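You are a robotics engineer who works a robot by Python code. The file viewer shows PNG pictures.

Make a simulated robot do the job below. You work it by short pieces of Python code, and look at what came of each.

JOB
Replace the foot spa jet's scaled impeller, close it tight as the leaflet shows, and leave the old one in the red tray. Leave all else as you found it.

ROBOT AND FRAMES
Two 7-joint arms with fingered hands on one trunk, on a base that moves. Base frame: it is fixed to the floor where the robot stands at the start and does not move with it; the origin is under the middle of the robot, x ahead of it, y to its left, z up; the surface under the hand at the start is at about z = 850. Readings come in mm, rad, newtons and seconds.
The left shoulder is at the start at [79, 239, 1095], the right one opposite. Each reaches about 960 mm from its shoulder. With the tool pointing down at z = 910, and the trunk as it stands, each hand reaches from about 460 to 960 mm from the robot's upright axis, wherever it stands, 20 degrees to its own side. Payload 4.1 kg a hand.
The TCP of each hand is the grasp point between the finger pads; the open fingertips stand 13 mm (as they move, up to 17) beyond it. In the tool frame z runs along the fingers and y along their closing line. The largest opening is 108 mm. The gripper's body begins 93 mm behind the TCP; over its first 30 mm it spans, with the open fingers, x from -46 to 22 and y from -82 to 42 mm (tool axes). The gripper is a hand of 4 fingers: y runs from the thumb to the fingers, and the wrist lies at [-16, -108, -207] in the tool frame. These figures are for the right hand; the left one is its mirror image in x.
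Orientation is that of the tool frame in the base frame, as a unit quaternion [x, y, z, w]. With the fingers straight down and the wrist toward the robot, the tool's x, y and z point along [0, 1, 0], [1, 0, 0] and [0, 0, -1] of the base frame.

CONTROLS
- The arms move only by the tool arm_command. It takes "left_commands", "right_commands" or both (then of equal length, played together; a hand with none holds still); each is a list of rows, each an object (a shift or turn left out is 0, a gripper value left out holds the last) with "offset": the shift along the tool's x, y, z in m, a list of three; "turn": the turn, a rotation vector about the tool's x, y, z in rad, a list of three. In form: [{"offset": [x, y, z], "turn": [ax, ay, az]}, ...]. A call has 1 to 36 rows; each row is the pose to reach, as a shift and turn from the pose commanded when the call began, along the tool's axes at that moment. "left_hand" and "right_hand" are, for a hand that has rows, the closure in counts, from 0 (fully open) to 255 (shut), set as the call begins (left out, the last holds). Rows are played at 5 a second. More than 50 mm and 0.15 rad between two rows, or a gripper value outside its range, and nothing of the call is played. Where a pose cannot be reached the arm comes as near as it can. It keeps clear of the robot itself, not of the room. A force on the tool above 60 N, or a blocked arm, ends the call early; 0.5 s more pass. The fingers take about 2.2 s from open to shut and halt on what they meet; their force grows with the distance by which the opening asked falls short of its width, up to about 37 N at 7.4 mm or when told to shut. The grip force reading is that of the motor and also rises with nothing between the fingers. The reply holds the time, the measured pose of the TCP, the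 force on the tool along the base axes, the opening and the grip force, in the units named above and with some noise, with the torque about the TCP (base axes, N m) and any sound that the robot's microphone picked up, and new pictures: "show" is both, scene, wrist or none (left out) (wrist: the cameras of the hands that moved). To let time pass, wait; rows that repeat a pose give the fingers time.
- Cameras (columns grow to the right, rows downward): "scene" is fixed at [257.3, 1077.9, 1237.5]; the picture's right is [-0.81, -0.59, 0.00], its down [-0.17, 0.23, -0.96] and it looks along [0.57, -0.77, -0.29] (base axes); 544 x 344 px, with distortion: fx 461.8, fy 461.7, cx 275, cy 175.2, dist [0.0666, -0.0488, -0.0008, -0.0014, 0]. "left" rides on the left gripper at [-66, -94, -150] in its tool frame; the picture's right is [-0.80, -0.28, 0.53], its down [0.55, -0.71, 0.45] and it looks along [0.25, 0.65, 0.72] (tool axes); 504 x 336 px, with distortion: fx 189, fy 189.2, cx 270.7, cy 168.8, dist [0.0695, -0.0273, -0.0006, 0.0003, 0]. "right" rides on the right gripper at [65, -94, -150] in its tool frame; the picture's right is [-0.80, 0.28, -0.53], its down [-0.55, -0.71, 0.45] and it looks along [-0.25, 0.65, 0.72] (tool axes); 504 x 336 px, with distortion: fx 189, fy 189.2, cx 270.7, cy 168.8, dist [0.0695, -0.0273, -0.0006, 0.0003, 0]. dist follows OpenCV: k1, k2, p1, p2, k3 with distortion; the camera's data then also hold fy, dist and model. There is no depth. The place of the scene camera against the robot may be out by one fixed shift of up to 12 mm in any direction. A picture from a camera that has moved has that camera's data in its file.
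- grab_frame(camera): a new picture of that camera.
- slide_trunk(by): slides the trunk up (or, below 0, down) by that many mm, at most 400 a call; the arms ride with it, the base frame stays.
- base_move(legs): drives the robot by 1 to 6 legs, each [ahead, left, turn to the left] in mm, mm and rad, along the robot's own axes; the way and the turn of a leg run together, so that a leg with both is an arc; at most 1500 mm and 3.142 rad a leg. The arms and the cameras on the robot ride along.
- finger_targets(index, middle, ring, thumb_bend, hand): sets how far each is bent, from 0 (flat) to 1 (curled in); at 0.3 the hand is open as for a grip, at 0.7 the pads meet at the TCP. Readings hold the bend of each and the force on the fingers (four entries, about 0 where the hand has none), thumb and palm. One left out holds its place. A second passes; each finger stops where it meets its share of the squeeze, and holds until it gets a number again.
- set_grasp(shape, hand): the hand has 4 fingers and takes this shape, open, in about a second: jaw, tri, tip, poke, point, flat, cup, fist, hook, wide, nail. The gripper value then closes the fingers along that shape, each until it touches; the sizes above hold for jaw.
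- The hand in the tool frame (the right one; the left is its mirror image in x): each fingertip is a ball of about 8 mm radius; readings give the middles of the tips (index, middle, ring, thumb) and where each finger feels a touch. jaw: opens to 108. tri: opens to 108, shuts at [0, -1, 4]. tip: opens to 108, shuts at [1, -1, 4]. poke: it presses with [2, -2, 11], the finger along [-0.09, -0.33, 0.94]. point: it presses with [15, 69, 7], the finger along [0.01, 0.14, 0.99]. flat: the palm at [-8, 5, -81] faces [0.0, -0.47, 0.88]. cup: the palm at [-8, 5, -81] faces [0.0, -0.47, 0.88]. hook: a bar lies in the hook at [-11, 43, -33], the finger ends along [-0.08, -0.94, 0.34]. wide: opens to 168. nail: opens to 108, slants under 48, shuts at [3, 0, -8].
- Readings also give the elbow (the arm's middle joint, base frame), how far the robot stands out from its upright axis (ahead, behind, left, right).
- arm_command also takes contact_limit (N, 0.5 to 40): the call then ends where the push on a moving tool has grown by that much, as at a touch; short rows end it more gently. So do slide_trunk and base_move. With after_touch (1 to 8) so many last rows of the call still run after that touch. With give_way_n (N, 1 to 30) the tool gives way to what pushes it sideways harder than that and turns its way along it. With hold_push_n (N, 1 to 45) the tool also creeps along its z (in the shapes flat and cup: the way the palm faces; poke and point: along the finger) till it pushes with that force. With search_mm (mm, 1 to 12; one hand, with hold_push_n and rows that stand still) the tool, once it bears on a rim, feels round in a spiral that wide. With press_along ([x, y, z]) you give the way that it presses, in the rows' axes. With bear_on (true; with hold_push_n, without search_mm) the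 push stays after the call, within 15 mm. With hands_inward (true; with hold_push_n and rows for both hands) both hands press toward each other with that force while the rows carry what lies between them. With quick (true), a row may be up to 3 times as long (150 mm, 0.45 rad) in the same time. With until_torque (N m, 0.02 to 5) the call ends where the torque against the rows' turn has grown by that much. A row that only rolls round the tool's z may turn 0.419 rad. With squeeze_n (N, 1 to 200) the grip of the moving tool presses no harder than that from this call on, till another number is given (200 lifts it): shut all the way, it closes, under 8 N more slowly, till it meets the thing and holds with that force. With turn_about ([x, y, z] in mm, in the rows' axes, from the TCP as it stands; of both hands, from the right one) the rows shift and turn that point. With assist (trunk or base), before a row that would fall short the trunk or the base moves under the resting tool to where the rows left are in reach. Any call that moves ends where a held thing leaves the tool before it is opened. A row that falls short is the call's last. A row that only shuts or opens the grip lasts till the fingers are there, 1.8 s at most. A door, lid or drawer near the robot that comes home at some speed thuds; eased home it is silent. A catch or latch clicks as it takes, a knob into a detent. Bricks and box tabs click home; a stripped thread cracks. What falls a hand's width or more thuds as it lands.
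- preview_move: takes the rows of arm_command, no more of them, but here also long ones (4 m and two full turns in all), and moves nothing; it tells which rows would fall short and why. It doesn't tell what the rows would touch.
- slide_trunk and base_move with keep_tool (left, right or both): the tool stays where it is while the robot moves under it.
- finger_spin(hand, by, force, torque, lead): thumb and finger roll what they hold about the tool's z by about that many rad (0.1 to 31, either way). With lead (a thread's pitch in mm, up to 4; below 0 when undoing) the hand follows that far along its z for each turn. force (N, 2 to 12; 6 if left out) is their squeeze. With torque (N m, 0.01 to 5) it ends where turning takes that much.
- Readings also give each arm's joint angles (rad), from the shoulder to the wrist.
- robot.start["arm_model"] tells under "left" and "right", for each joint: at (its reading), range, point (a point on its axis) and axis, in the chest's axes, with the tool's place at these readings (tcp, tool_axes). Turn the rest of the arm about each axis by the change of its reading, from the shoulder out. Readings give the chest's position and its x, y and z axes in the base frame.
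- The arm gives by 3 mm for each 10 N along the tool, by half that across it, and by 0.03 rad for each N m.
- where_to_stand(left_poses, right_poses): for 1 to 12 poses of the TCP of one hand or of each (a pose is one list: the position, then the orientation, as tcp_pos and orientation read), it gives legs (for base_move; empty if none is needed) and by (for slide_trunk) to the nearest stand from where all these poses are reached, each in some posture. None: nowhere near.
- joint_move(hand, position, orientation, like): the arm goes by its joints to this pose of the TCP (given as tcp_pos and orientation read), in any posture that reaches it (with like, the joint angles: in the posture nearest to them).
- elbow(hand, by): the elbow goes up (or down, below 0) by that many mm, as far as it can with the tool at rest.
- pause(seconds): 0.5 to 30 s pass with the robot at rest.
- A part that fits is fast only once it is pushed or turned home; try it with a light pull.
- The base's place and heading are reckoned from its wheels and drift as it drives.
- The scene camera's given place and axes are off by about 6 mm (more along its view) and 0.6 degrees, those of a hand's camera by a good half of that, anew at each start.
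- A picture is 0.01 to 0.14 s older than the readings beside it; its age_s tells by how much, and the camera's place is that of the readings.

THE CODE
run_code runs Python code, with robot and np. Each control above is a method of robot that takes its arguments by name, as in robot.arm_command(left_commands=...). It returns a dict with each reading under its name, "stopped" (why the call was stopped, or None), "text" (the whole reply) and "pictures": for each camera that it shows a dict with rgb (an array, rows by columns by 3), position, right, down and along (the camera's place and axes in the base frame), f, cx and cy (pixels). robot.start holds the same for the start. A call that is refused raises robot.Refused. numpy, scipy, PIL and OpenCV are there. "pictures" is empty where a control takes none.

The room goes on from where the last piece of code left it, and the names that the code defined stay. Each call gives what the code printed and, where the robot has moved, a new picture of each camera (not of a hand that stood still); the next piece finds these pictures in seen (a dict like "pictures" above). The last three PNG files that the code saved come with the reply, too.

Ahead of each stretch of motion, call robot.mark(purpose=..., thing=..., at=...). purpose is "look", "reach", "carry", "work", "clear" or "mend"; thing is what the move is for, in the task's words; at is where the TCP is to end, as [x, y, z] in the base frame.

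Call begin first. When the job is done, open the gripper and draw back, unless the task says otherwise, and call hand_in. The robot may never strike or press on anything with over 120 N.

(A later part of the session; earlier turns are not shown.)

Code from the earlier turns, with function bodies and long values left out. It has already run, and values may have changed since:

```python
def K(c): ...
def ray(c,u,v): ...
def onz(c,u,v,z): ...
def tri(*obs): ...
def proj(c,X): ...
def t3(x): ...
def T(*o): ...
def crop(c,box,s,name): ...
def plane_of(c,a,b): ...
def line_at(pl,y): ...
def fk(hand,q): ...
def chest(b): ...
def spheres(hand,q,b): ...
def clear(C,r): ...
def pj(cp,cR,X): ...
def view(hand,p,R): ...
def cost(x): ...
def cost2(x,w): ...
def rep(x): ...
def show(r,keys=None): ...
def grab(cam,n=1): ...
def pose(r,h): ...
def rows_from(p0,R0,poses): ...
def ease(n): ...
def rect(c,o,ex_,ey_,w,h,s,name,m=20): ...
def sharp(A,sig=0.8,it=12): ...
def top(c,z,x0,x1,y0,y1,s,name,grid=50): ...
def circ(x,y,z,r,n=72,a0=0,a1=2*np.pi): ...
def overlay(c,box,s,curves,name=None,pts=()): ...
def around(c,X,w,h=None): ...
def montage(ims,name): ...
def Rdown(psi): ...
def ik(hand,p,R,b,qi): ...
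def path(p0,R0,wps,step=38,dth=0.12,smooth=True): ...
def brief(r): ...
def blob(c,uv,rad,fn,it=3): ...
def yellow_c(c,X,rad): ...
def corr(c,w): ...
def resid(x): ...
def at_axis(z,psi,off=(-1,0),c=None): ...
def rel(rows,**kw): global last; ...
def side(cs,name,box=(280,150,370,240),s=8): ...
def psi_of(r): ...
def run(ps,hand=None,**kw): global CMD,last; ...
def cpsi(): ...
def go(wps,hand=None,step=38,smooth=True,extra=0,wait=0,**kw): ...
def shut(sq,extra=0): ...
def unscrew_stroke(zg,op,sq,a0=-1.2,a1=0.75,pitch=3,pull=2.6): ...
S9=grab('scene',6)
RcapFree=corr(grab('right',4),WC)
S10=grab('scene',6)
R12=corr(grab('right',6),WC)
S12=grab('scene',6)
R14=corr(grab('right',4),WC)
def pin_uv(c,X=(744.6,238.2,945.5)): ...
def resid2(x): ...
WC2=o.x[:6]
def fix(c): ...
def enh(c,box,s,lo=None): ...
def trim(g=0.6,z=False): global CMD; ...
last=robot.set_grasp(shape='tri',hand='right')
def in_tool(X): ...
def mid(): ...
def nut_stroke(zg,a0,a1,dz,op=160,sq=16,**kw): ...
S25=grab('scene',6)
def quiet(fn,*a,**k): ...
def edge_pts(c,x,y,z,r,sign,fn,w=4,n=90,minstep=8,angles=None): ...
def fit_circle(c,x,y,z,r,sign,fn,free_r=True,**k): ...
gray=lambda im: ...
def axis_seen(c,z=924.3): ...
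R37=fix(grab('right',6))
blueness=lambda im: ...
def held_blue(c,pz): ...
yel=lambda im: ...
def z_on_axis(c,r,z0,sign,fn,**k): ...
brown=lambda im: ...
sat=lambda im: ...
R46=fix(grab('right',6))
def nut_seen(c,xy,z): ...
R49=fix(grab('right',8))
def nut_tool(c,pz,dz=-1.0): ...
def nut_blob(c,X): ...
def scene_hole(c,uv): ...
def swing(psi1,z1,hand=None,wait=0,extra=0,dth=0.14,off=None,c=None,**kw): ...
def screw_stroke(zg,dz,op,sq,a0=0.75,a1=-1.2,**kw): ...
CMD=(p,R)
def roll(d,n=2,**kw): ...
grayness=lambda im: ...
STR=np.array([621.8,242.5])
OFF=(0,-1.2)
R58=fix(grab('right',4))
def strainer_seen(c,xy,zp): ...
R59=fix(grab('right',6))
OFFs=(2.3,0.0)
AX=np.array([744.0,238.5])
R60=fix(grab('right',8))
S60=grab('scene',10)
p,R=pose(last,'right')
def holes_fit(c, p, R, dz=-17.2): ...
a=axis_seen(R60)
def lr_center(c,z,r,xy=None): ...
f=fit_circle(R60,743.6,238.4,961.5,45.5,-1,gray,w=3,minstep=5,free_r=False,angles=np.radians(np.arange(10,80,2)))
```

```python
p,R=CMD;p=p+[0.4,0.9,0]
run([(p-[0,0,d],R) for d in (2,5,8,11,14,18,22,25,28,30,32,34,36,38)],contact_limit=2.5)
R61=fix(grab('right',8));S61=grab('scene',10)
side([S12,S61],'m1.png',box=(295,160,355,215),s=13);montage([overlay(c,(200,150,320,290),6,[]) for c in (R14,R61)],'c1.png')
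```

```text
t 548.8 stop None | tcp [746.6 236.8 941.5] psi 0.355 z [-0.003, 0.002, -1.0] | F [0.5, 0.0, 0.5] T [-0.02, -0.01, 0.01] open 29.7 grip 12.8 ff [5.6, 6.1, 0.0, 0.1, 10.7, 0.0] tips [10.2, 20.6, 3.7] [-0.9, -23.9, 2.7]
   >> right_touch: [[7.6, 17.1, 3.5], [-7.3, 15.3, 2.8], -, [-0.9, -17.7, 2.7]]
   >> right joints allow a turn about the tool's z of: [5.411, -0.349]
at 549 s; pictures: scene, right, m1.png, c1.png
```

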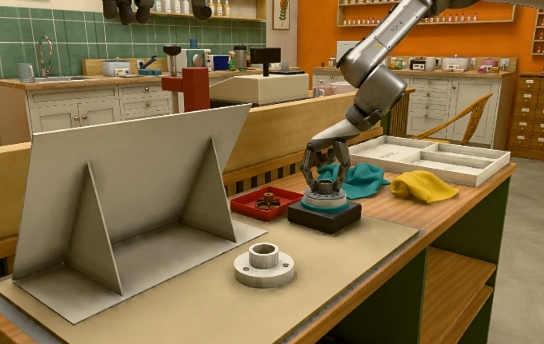

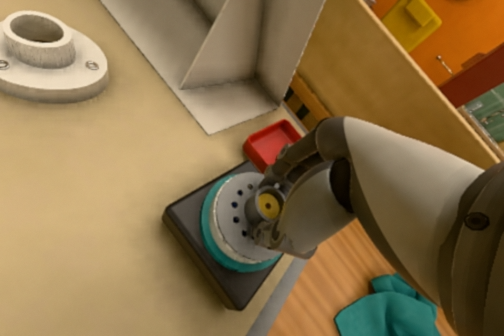

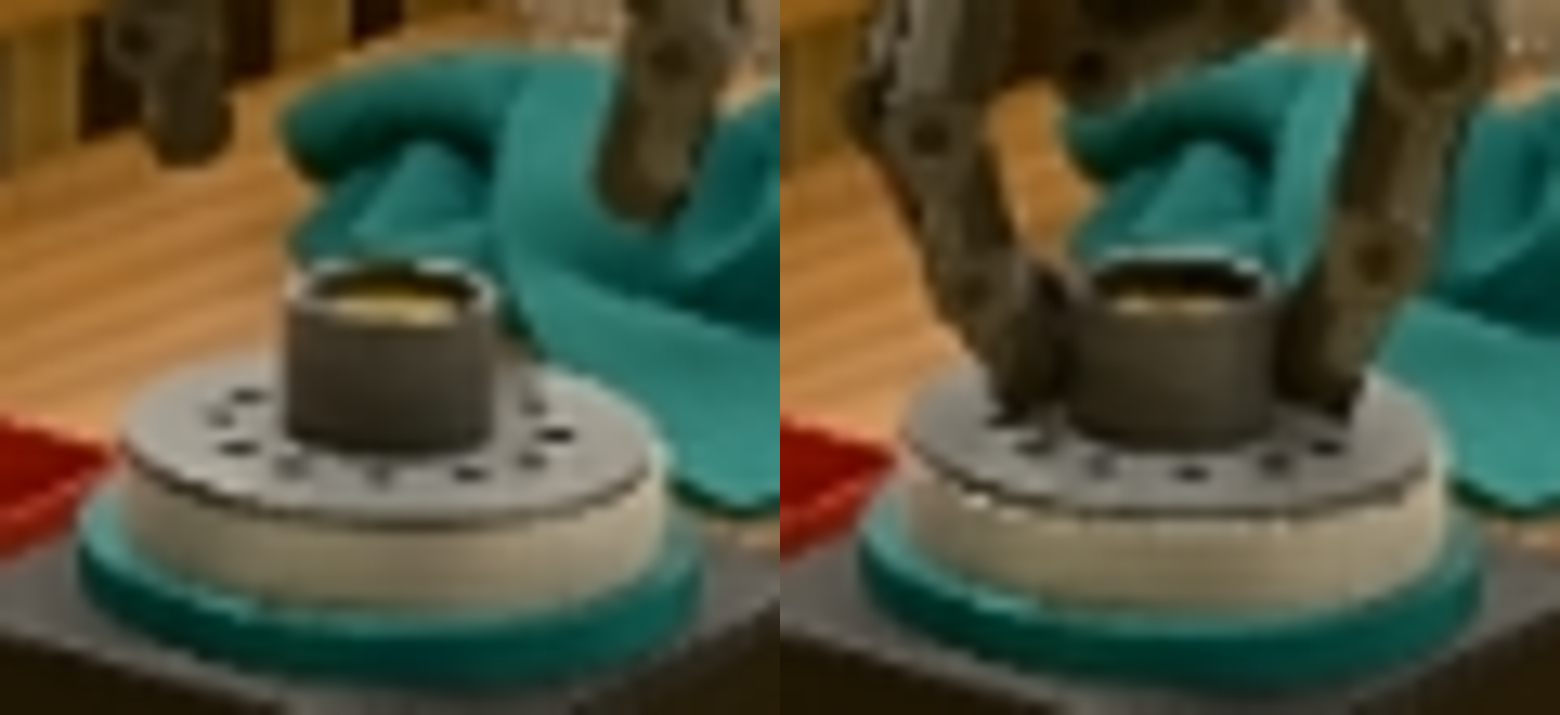

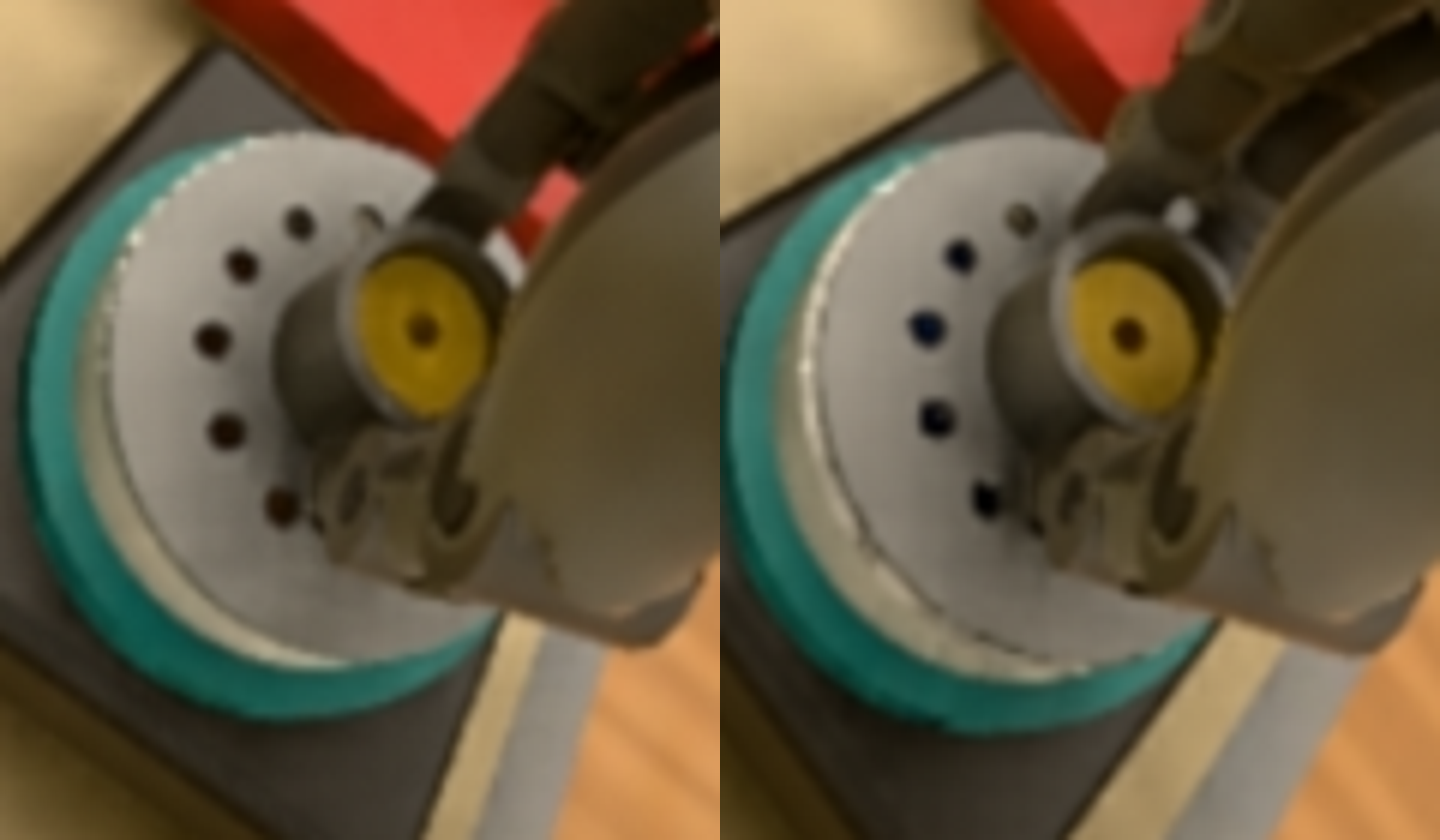

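```python
robot.mark(purpose='work',thing="jet's strainer",at=[746,237,940])
run([CMD]*5,hold_push_n=3,give_way_n=1.5)
robot.mark(purpose='clear',thing="jet's strainer",at=[746,237,978])
run([CMD],100)
p,R=CMD
run([(p+[0,0,d],R) for d in (6,18,31,40)])
R62=fix(grab('right',8));S62=grab('scene',10)
side([S12,S62],'m1.png',box=(295,160,355,215),s=13);montage([overlay(c,(190,160,300,290),6,[]) for c in (R12,R62)],'c1.png')
whiteness=lambda im:im[...,2]/(im[...,0]+10)*200
for n,c in dict(R49=R49,R60=R60,R62=R62,R46=R46,R37=R37).items():
    print(n,'cap knob inner',fit_circle(c,704,505,905.5,19,1,gray,w=3,minstep=4))
```

```text
t 550.3 stop None | tcp [745.7 235.1 940.3] psi 0.355 z [-0.003, 0.002, -1.0] | F [0.3, -0.3, 2.5] T [-0.02, -0.01, -0.01] open 29.8 grip 18.1 ff [7.9, 7.7, 0.0, 0.1, 14.4, 0.0] tips [10.2, 20.6, 3.7] [-0.8, -22.8, 3.2]
   >> right_touch: [[7.7, 17.0, 4.3], [-7.8, 15.3, 3.1], -, [-1.1, -17.1, 2.7]]
   >> right joints allow a turn about the tool's z of: [5.411, -0.349]
   resync [745.74 235.11 939.69]
   meanF [-0.27, -0.06, 2.02]
t 552.0 stop None | tcp [747.1 237.6 939.6] psi 0.355 z [-0.003, 0.002, -1.0] | F [-0.2, -0.4, -0.3] T [0.0, -0.03, 0.0] open 64.1 grip 0.1 ff [0.1, 0.4, 0.0, 0.0, 0.1, 0.0] tips [10.7, 41.3, 3.9] [-4.4, -41.1, 2.9]
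   >> right_touch: [-, [-14.1, 39.6, 12.5], -, -]
   >> right joints allow a turn about the tool's z of: [5.411, -0.349]
   meanF [-0.5, -0.08, 1.22]
t 553.2 stop None | tcp [746.8 236.5 977.4] psi 0.355 z [-0.003, 0.002, -1.0] | F [0.0, 0.4, 0.0] T [-0.01, -0.04, -0.02] open 64.3 grip 0.0 ff [0.1, 0.0, 0.0, 0.1, 0.0, 0.0] tips [10.7, 41.3, 3.9] [-4.4, -41.1, 2.9]
   >> right joints allow a turn about the tool's z of: [5.585, -0.349]
R49 cap knob inner (array([704.31, 503.86,  18.62]), 90, np.float64(0.17))
R60 cap knob inner (array([703.94, 506.44,  18.91]), 90, np.float64(0.1))
R62 cap knob inner (array([704.2 , 509.13,  19.04]), 90, np.float64(0.12))
R46 cap knob inner (array([702.37, 505.73,  18.98]), 90, np.float64(0.09))
R37 cap knob inner (array([702.21, 506.48,  18.81]), 90, np.float64(0.09))
at 553 s; pictures: scene, right, m1.png, c1.png
```

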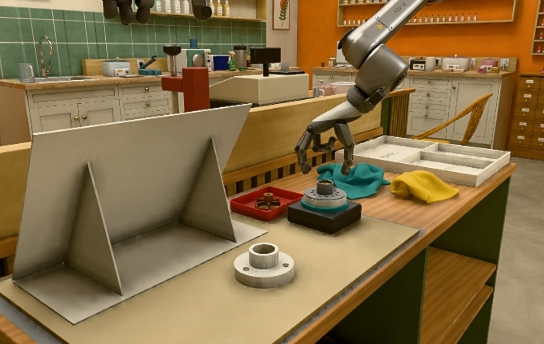

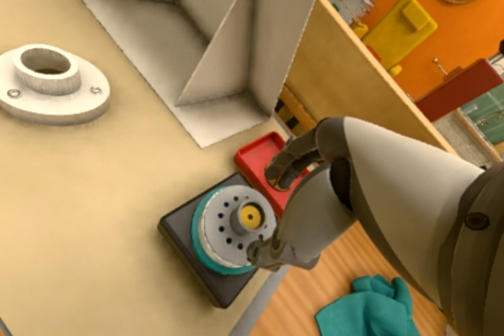

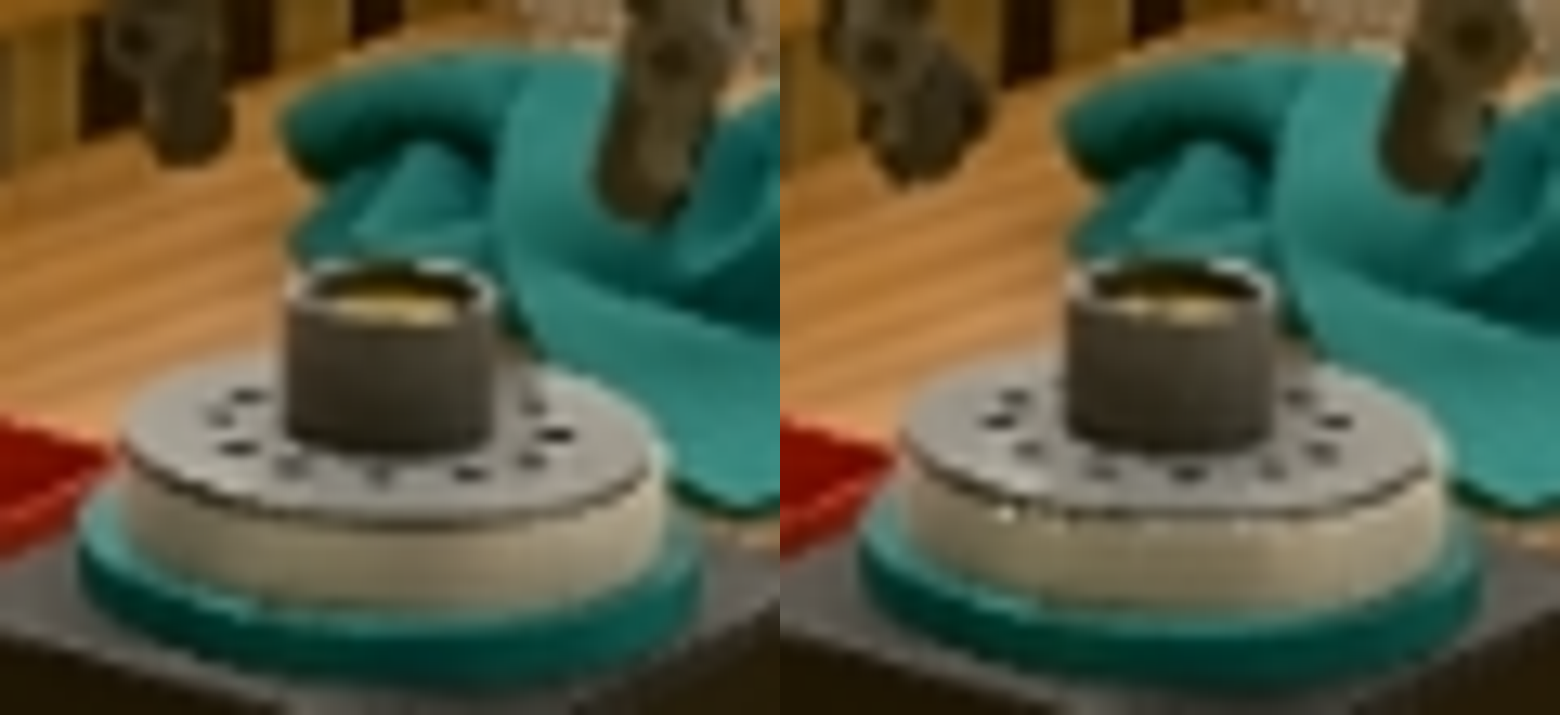

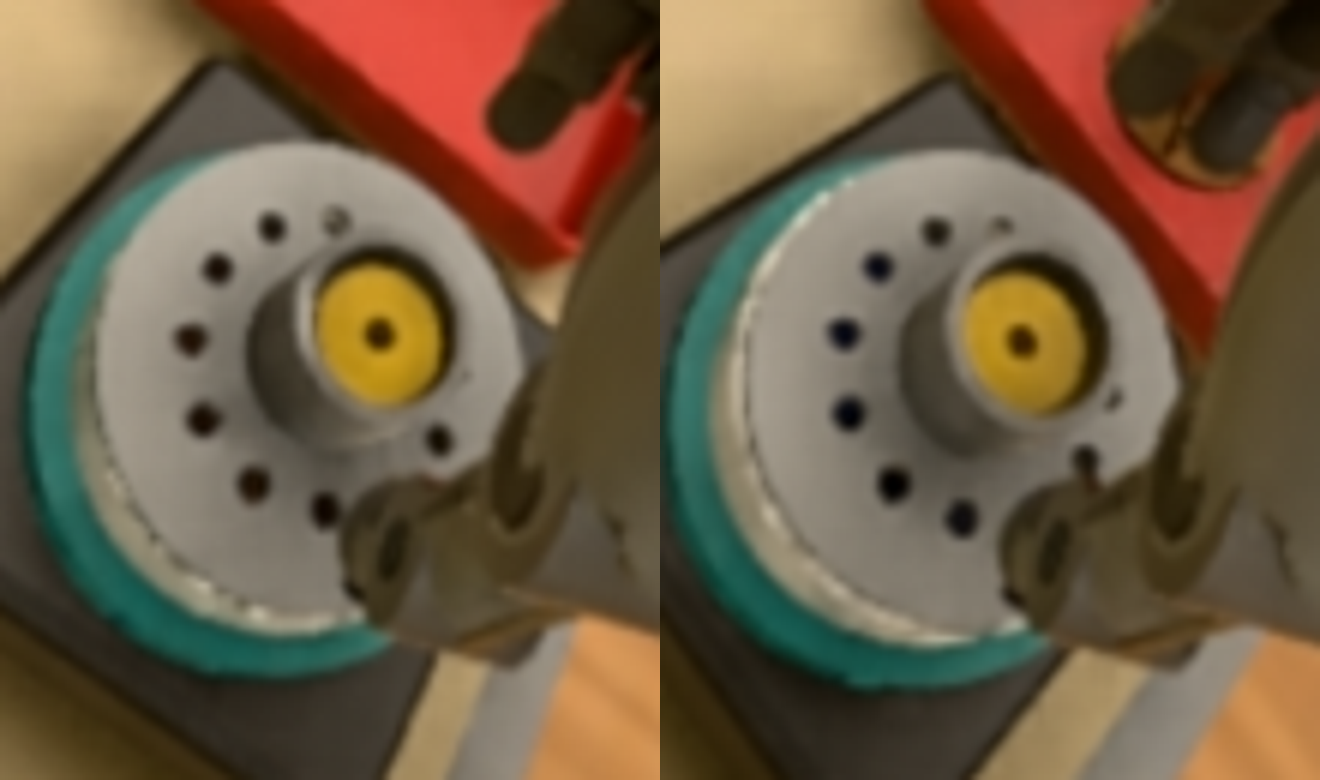

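```python
CAP=np.array([703.3,505.6]);OFF=(0,-1.0);print(trim(0.4))
robot.mark(purpose='reach',thing="jet's cap",at=[704,506,896])
go([((735,320,980),Rdown(0.38)),((710,460,965),Rdown(0.45)),at_axis(930,0.45,OFF,CAP)],step=36,extra=1)
R63=fix(grab('right',8))
f=fit_circle(R63,*CAP,905.5,19,1,gray,w=3,minstep=4);print(f,in_tool([*f[0][:2],905]))
g=fit_circle(R63,*CAP,879.5,51,-1,whiteness,w=3,minstep=3);print(g)
overlay(R63,(190,140,330,300),6,[circ(*f[0][:2],905.5,19),circ(*f[0][:2],905.5,25),circ(*f[0][:2],879.5,51.3),circ(*f[0][:2],858,51.3)],'c1.png');
```

```text
[1.06 1.39 0.  ]
t 555.8 stop None | tcp [705.2 506.7 927. ] psi 0.445 z [-0.001, 0.003, -1.0] | F [0.1, 0.0, -0.1] T [0.01, -0.02, -0.01] open 64.3 grip 0.1 ff [0.0, 0.1, 0.1, 0.0, 0.1, 0.1] tips [10.7, 41.3, 3.9] [-4.4, -41.1, 2.9]
   >> right joints allow a turn about the tool's z of: [0.524, -0.524]
(array([702.24, 507.35,  19.08]), 90, np.float64(0.1)) [ 1.8 -2.4 22. ]
(array([702.64, 507.52,  51.31]), 81, np.float64(0.17))
at 556 s; pictures: scene, right, c1.png
```

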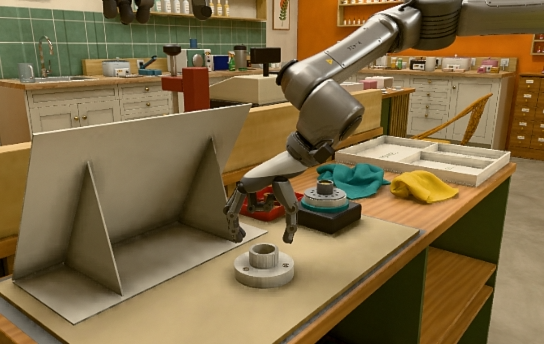

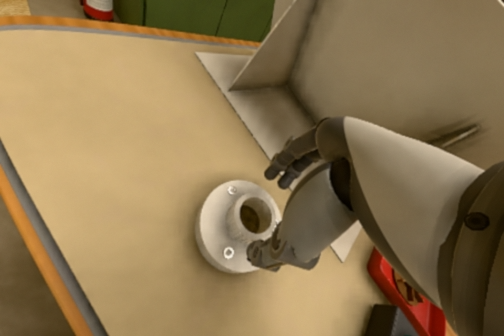

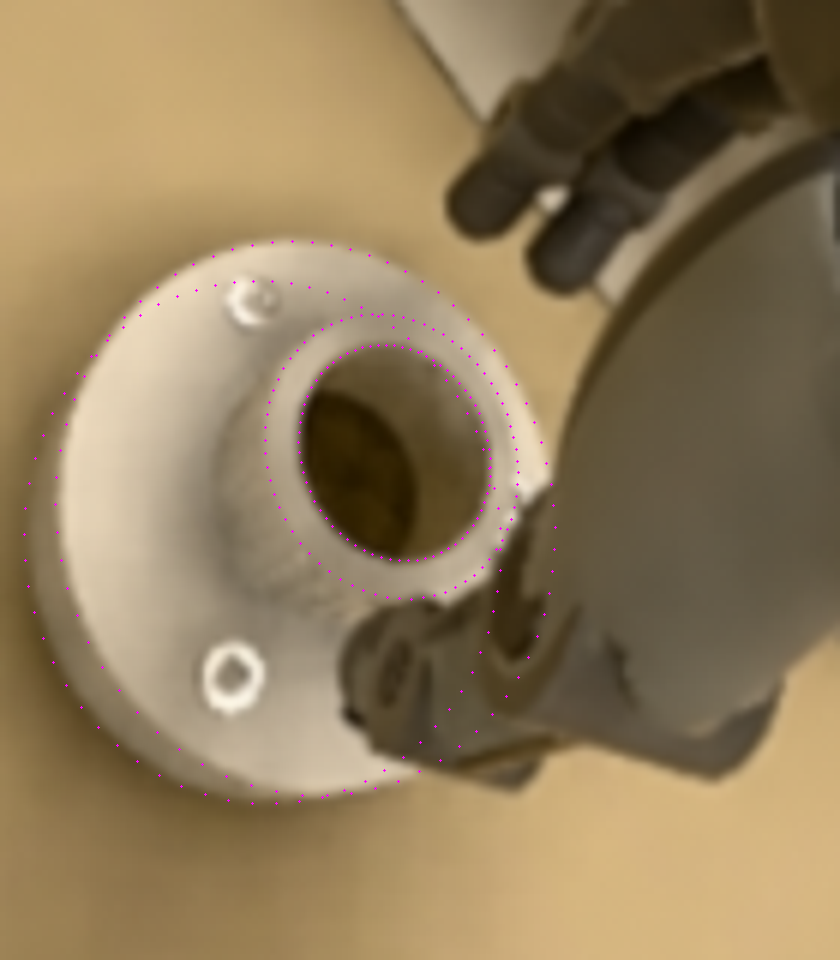

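```python
CAP=np.array([702.5,507.2]);OFF=(-0.3,-1.0);print(trim(0.6,z=True))
go([at_axis(897,0.45,OFF,CAP)],step=9,extra=1,contact_limit=3)
def cap_in_hand(c,pz,dz):
    p,R=pz
    f=fit_circle(c,*(p+R@[0.5,-1,0])[:2],p[2]+dz,19,1,gray,w=3.5,minstep=2,free_r=False)
    return f,R.T@(np.array([*f[0][:2],p[2]])-p)
if not last['stopped']:
    R64=fix(grab('right',4));print(cap_in_hand(R64,pose(last,'right'),905.5-last['right_tcp_pos'][2]))
    shut(20,extra=1);print(last['right_fingertips']);capGrip2=pose(last,'right');dzc=905.5-capGrip2[0][2]
    R65=fix(grab('right',6));print(cap_in_hand(R65,capGrip2,dzc),dzc)
    g=fit_circle(R65,*CAP,879.5,51.3,-1,whiteness,w=4,minstep=3,free_r=False);print(g,in_tool([*g[0][:2],880]))
    robot.mark(purpose='carry',thing="jet's cap",at=[745,239,953])
    p,R=CMD;OFFc=tuple(in_tool([*g[0][:2],880])[:2])
    go([(p+[0,0,35],R),((712,450,985),Rdown(0.52)),((735,320,1008),Rdown(0.68)),at_axis(1008,0.75,OFFc),at_axis(998,0.75,OFFc)],step=26,extra=1)
R66=fix(grab('right',8));S66=grab('scene',10)
montage([overlay(c,(190,150,320,300),6,[]) for c in (R65,R66)],'c1.png');side([S10,S66],'m1.png',box=(290,140,360,220),s=11)
```

```text
[ 1.    0.67 -3.  ]
t 557.6 stop None | tcp [704.  507.8 897.4] psi 0.445 z [0.0, 0.0, -1.0] | F [-0.2, -0.7, -0.2] T [-0.02, -0.03, 0.01] open 64.3 grip 0.0 ff [0.0, 0.0, 0.0, 0.0, 0.0, 0.0] tips [10.7, 41.3, 3.9] [-4.4, -41.1, 2.9]
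   >> right joints allow a turn about the tool's z of: [0.524, -0.524]
((array([701.95, 507.01,  19.  ]), 72, np.float64(0.18)), array([ 0.17, -2.19,  0.  ]))
t 559.5 stop None | tcp [704.3 507.8 897.5] psi 0.442 z [-0.001, 0.003, -1.0] | F [0.2, 0.2, -1.1] T [0.03, 0.0, -0.03] open 39.7 grip 20.5 ff [10.1, 9.0, 0.1, 0.0, 18.4, 0.1] tips [8.6, 27.1, 3.7] [-2.2, -29.8, 2.9]
   >> right_touch: [[9.1, 21.8, 4.4], [-6.8, 22.9, 4.3], -, [-1.9, -24.4, 2.4]]
   >> right joints allow a turn about the tool's z of: [0.524, -0.524]
   meanF [-0.04, 0.04, -0.12]
   pinch mid tool, world [-1.15 -1.05  3.33] [703.84 506.32 894.17]
[[8.6, 27.1, 3.7], [-8.8, 28.3, 3.8], [-26.8, -6.6, -66.0], [-2.2, -29.8, 2.9]]
((array([702.98, 507.63,  19.  ]), 58, np.float64(0.11)), array([ 0.41, -1.27,  0.  ])) 8.0
(array([703.84, 507.57,  51.3 ]), 67, np.float64(0.2)) [-0.06 -0.53 17.5 ]
t 563.6 stop None | tcp [744.6 239.6 998.2] psi 0.741 z [0.007, -0.005, -1.0] | F [-0.6, 0.4, -0.3] T [0.0, -0.02, 0.02] open 38.6 grip 19.5 ff [10.4, 8.6, 0.0, 0.1, 19.3, 0.0] tips [10.2, 26.7, 4.1] [-2.2, -29.8, 2.9]
   >> right_touch: [[8.4, 22.5, 3.8], [-8.1, 22.4, 3.9], -, [-2.7, -24.7, 3.7]]
   >> right joints allow a turn about the tool's z of: [5.934, -0.175]
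at 564 s; pictures: scene, right, c1.png, m1.png
```

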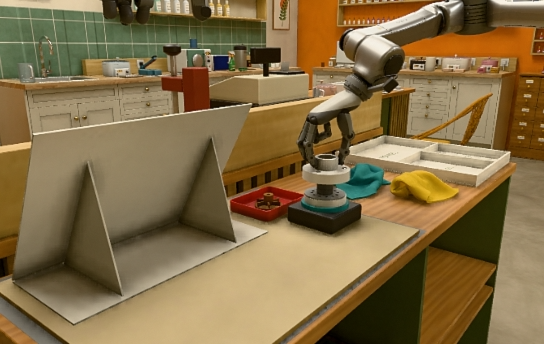

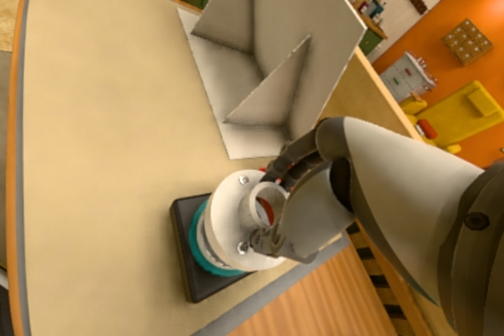

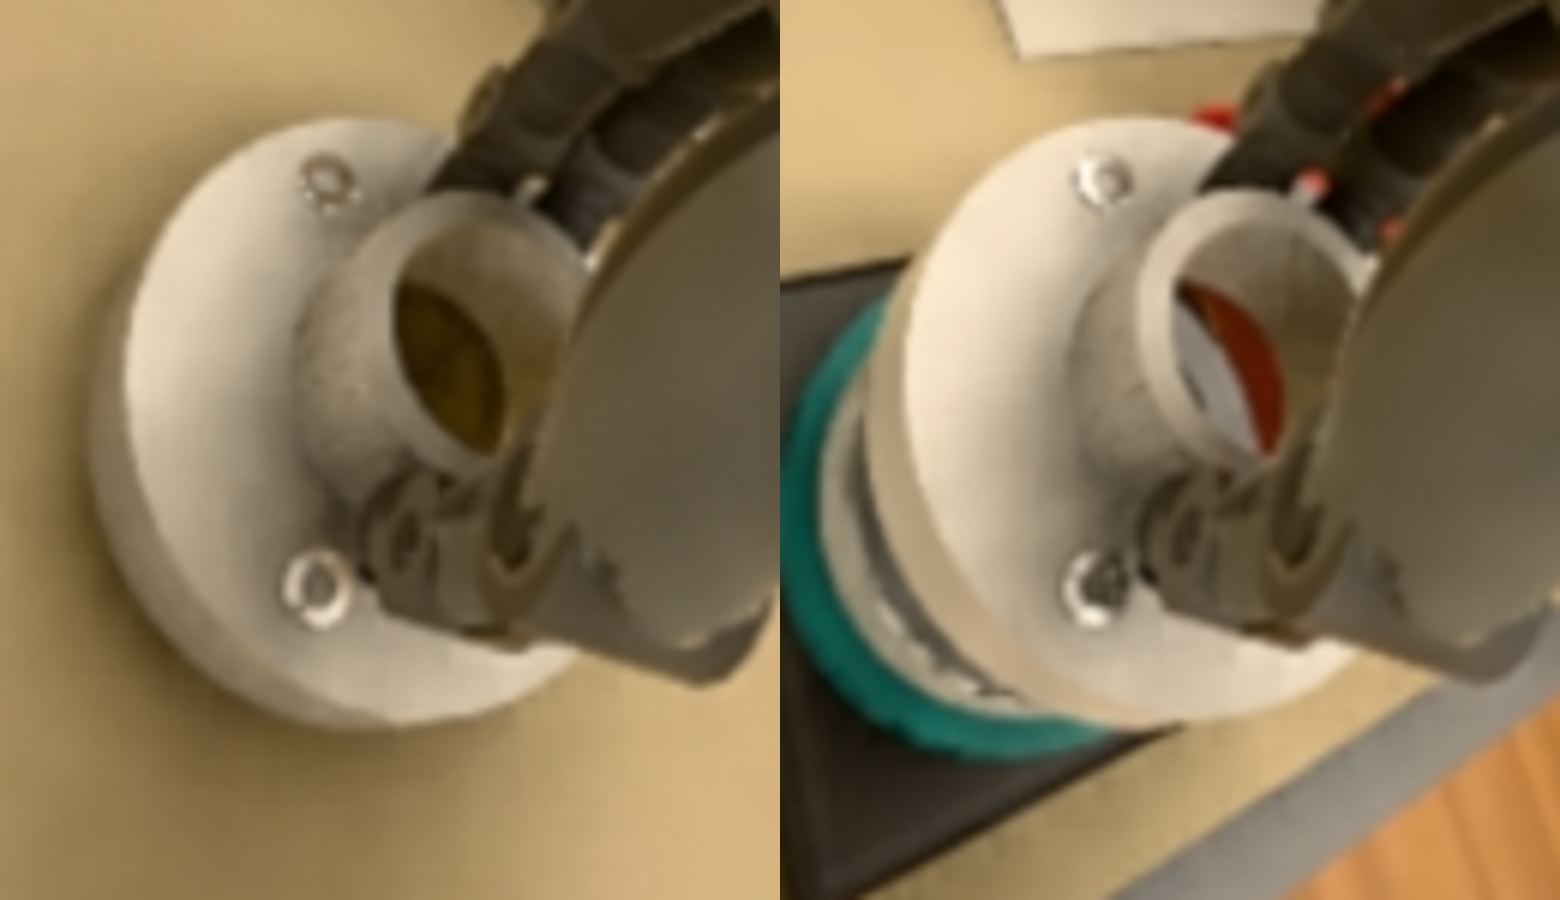

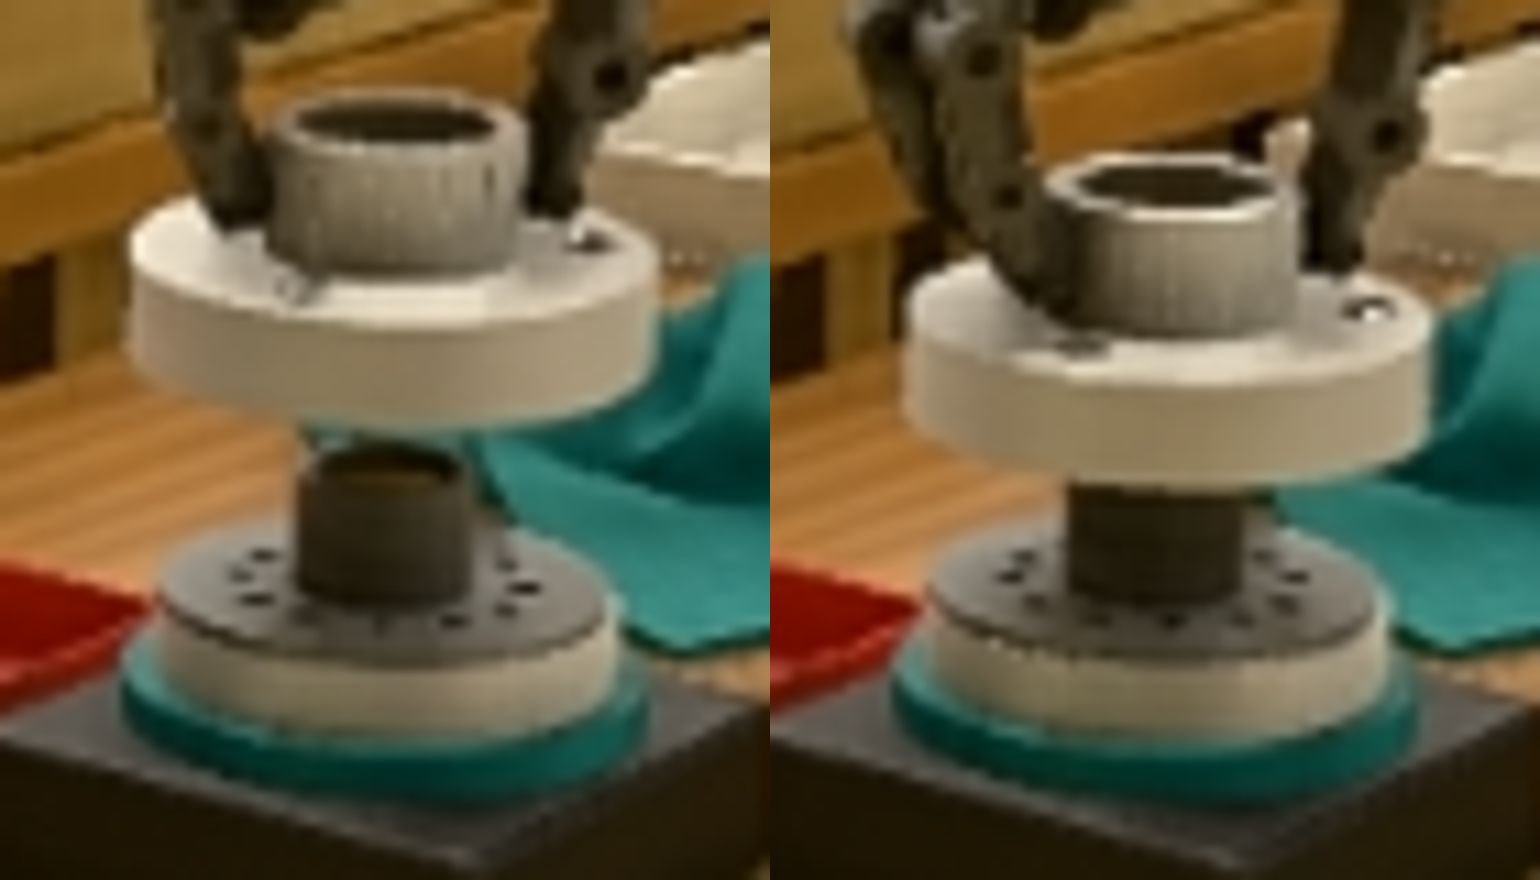

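```python
p,R=CMD;p=p+[1.0,0.2,0]
run([(p-[0,0,d],R) for d in (3,8,13,18,22,25,27,29,31,33,35,37,39,41,43,45,47,49)],contact_limit=2.5)
R67=fix(grab('right',8));S67=grab('scene',10)
montage([overlay(c,(190,150,320,300),6,[]) for c in (corr(RcapFree,WC2),R67)],'c1.png');side([S25 if False else S9,S67],'m1.png',box=(290,150,360,225),s=11)
```

```text
t 567.1 stop stopped in row 15 (right hand): the force on the tool changed by as much as was asked; the commanded pose now lies on the row's line, as far along as the tool got | tcp [743.4 240.5 960.7] psi 0.741 z [0.007, -0.005, -1.0] | F [-1.1, -1.0, -0.2] T [-0.01, 0.01, 0.01] open 39.1 grip 20.3 ff [9.5, 8.6, 0.1, 0.0, 19.6, 0.0] tips [10.2, 26.7, 4.1] [-2.2, -29.8, 2.9]
   >> right_touch: [[8.8, 23.7, 3.5], [-7.8, 23.0, 4.3], -, [-2.3, -25.1, 3.5]]
   >> right joints allow a turn about the tool's z of: [5.934, -0.175]
   >> stopped in row 15 (right hand): the force on the tool changed by as much as was asked; the commanded pose now lies on the row's line, as far along as the tool got
   resync [743.56 240.65 960.76]
at 567 s; pictures: scene, right, c1.png, m1.png
```

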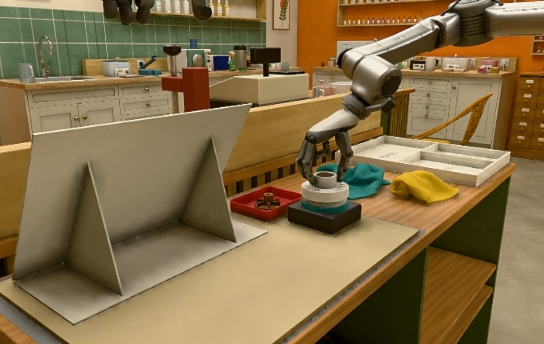

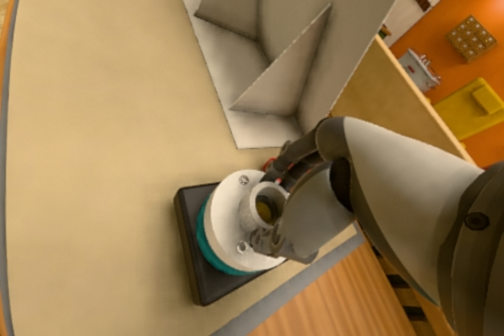

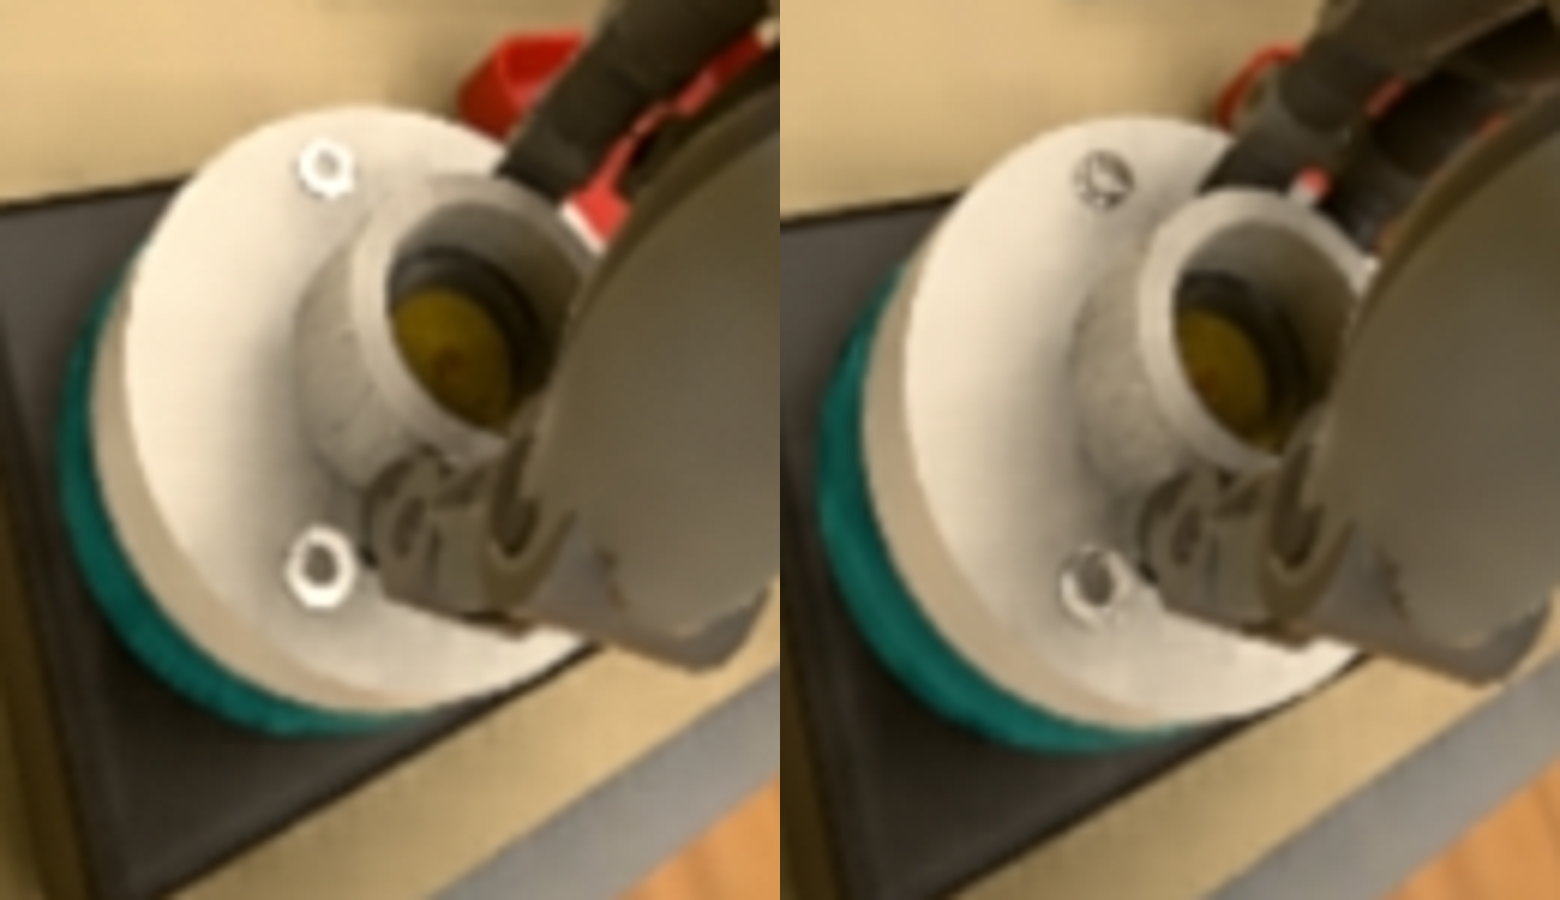

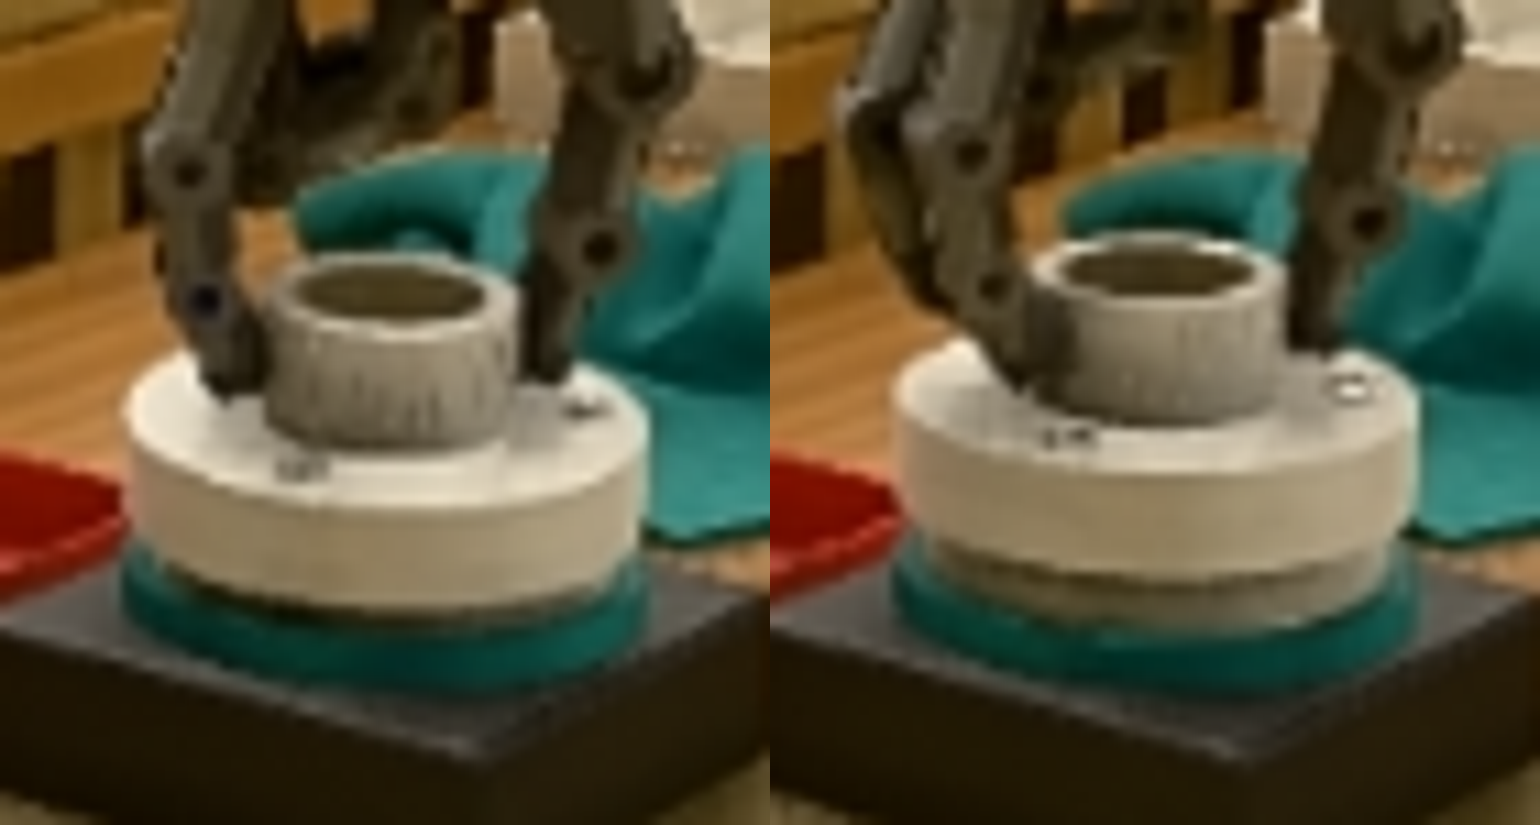

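```python
robot.mark(purpose='work',thing="jet's cap",at=[744,239,951])
run([CMD]*16,hold_push_n=3,give_way_n=1.5)
R68=fix(grab('right',8));S68=grab('scene',10)
side([S9,S68],'m1.png',box=(290,150,360,225),s=11)
```

```text
t 570.8 stop None | tcp [744.  239.7 952.8] psi 0.741 z [0.008, -0.001, -1.0] | F [-0.1, -0.7, 2.2] T [0.07, -0.03, 0.01] open 38.7 grip 20.1 ff [10.3, 9.8, 0.0, 0.0, 19.9, 0.0] tips [8.7, 26.3, 4.2] [-3.0, -30.7, 2.6]
   >> right_touch: [[9.0, 21.9, 4.6], [-7.6, 21.7, 4.0], -, [-2.1, -23.9, 2.8]]
   >> right joints allow a turn about the tool's z of: [5.934, -0.175]
   resync [744.08 239.86 952.44]
   meanF [-0.5, -1.05, 1.2]
at 571 s; pictures: scene, right, m1.png
```

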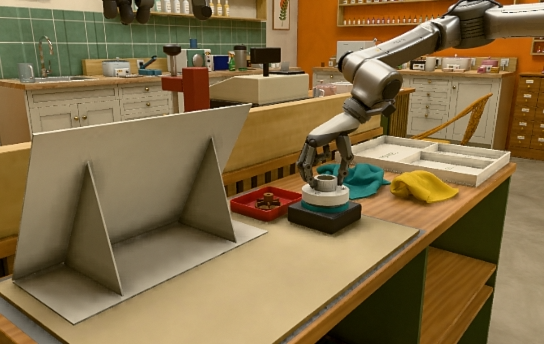

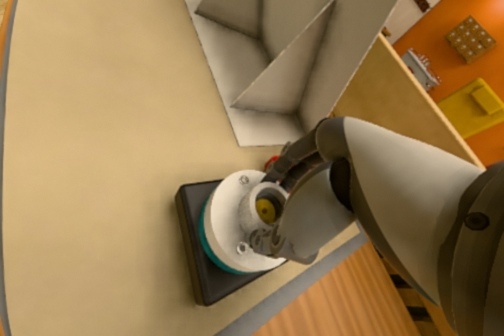

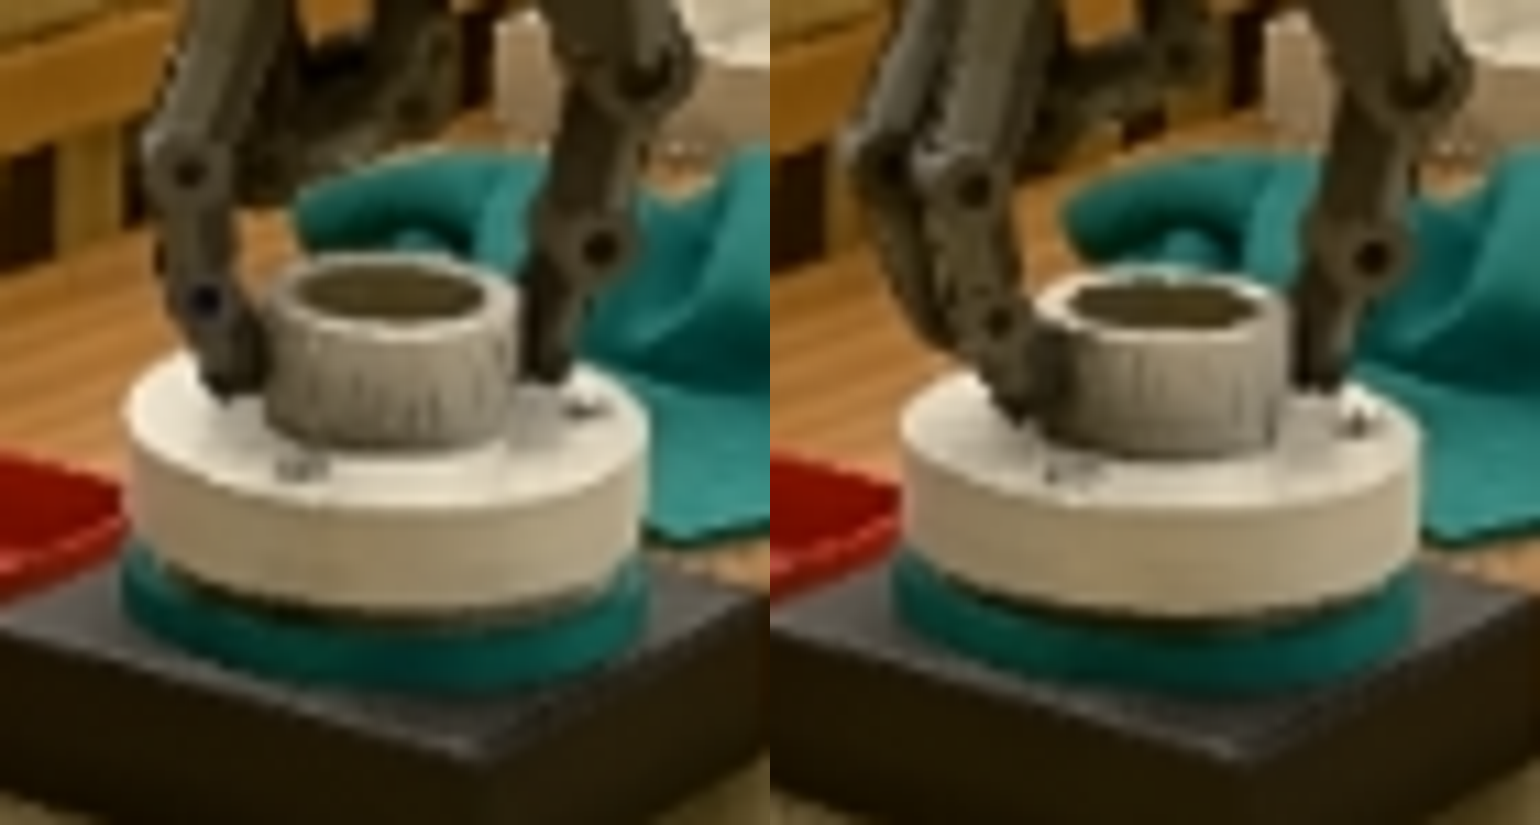

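```python
robot.mark(purpose='work',thing="jet's cap",at=[744,238,946])
p,R=CMD;OFFc=(0,-1.2);cN=(p+R@[*OFFc,0])[:2];print(cN);AX=np.array([743.9,238.5])
swing(-1.2,p[2],off=OFFc,c=(cN+AX)/2,hold_push_n=4,until_torque=0.2,wait=2)
S69=grab('scene',10);z0=last['right_tcp_pos'][2];capin=0.75-psi_of(last)
if not last['stopped']:
    p,R=CMD
    run([(p+[0,0,1.8],R),(p+[0,0,3.6],R),(p+[0,0,3.6],R),(p+[0,0,3.6],R)]);print('rise',last['right_tcp_pos'][2]-z0)
S70=grab('scene',10);side([S69,S70],'m1.png',box=(290,150,360,225),s=11)
```

```text
[743.19 239.05]
t 574.5 stop None | tcp [745.2 237.2 950.7] psi -1.199 z [0.002, 0.002, -1.0] | F [2.6, 1.2, 4.7] T [-0.05, -0.01, 0.05] open 38.6 grip 20.0 ff [10.3, 9.0, 0.1, 0.0, 19.7, 0.0] tips [8.7, 26.3, 4.2] [-2.4, -30.1, 2.7]
   >> right_touch: [[8.4, 21.7, 3.9], [-8.3, 21.7, 4.8], -, [-1.7, -26.2, 3.5]]
   >> right joints allow a turn about the tool's z of: [4.014, -2.094]
   resync [744.81 237.02 949.29]
t 575.8 stop None | tcp [745.  237.2 952.5] psi -1.199 z [0.002, 0.0, -1.0] | F [0.5, 0.7, -6.3] T [-0.04, -0.06, 0.05] open 38.3 grip 19.6 ff [10.1, 8.8, 0.1, 0.0, 18.6, 0.0] tips [8.7, 26.3, 4.2] [-3.0, -31.2, 2.1]
   >> right_touch: [[9.1, 22.6, 3.4], [-8.5, 22.0, 4.3], -, [-1.8, -24.7, 3.0]]
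   >> right joints allow a turn about the tool's z of: [4.014, -2.094]
   meanF [1.38, 1.17, -4.36]
rise 1.7999999999999545
at 576 s; pictures: scene, right, m1.png
```

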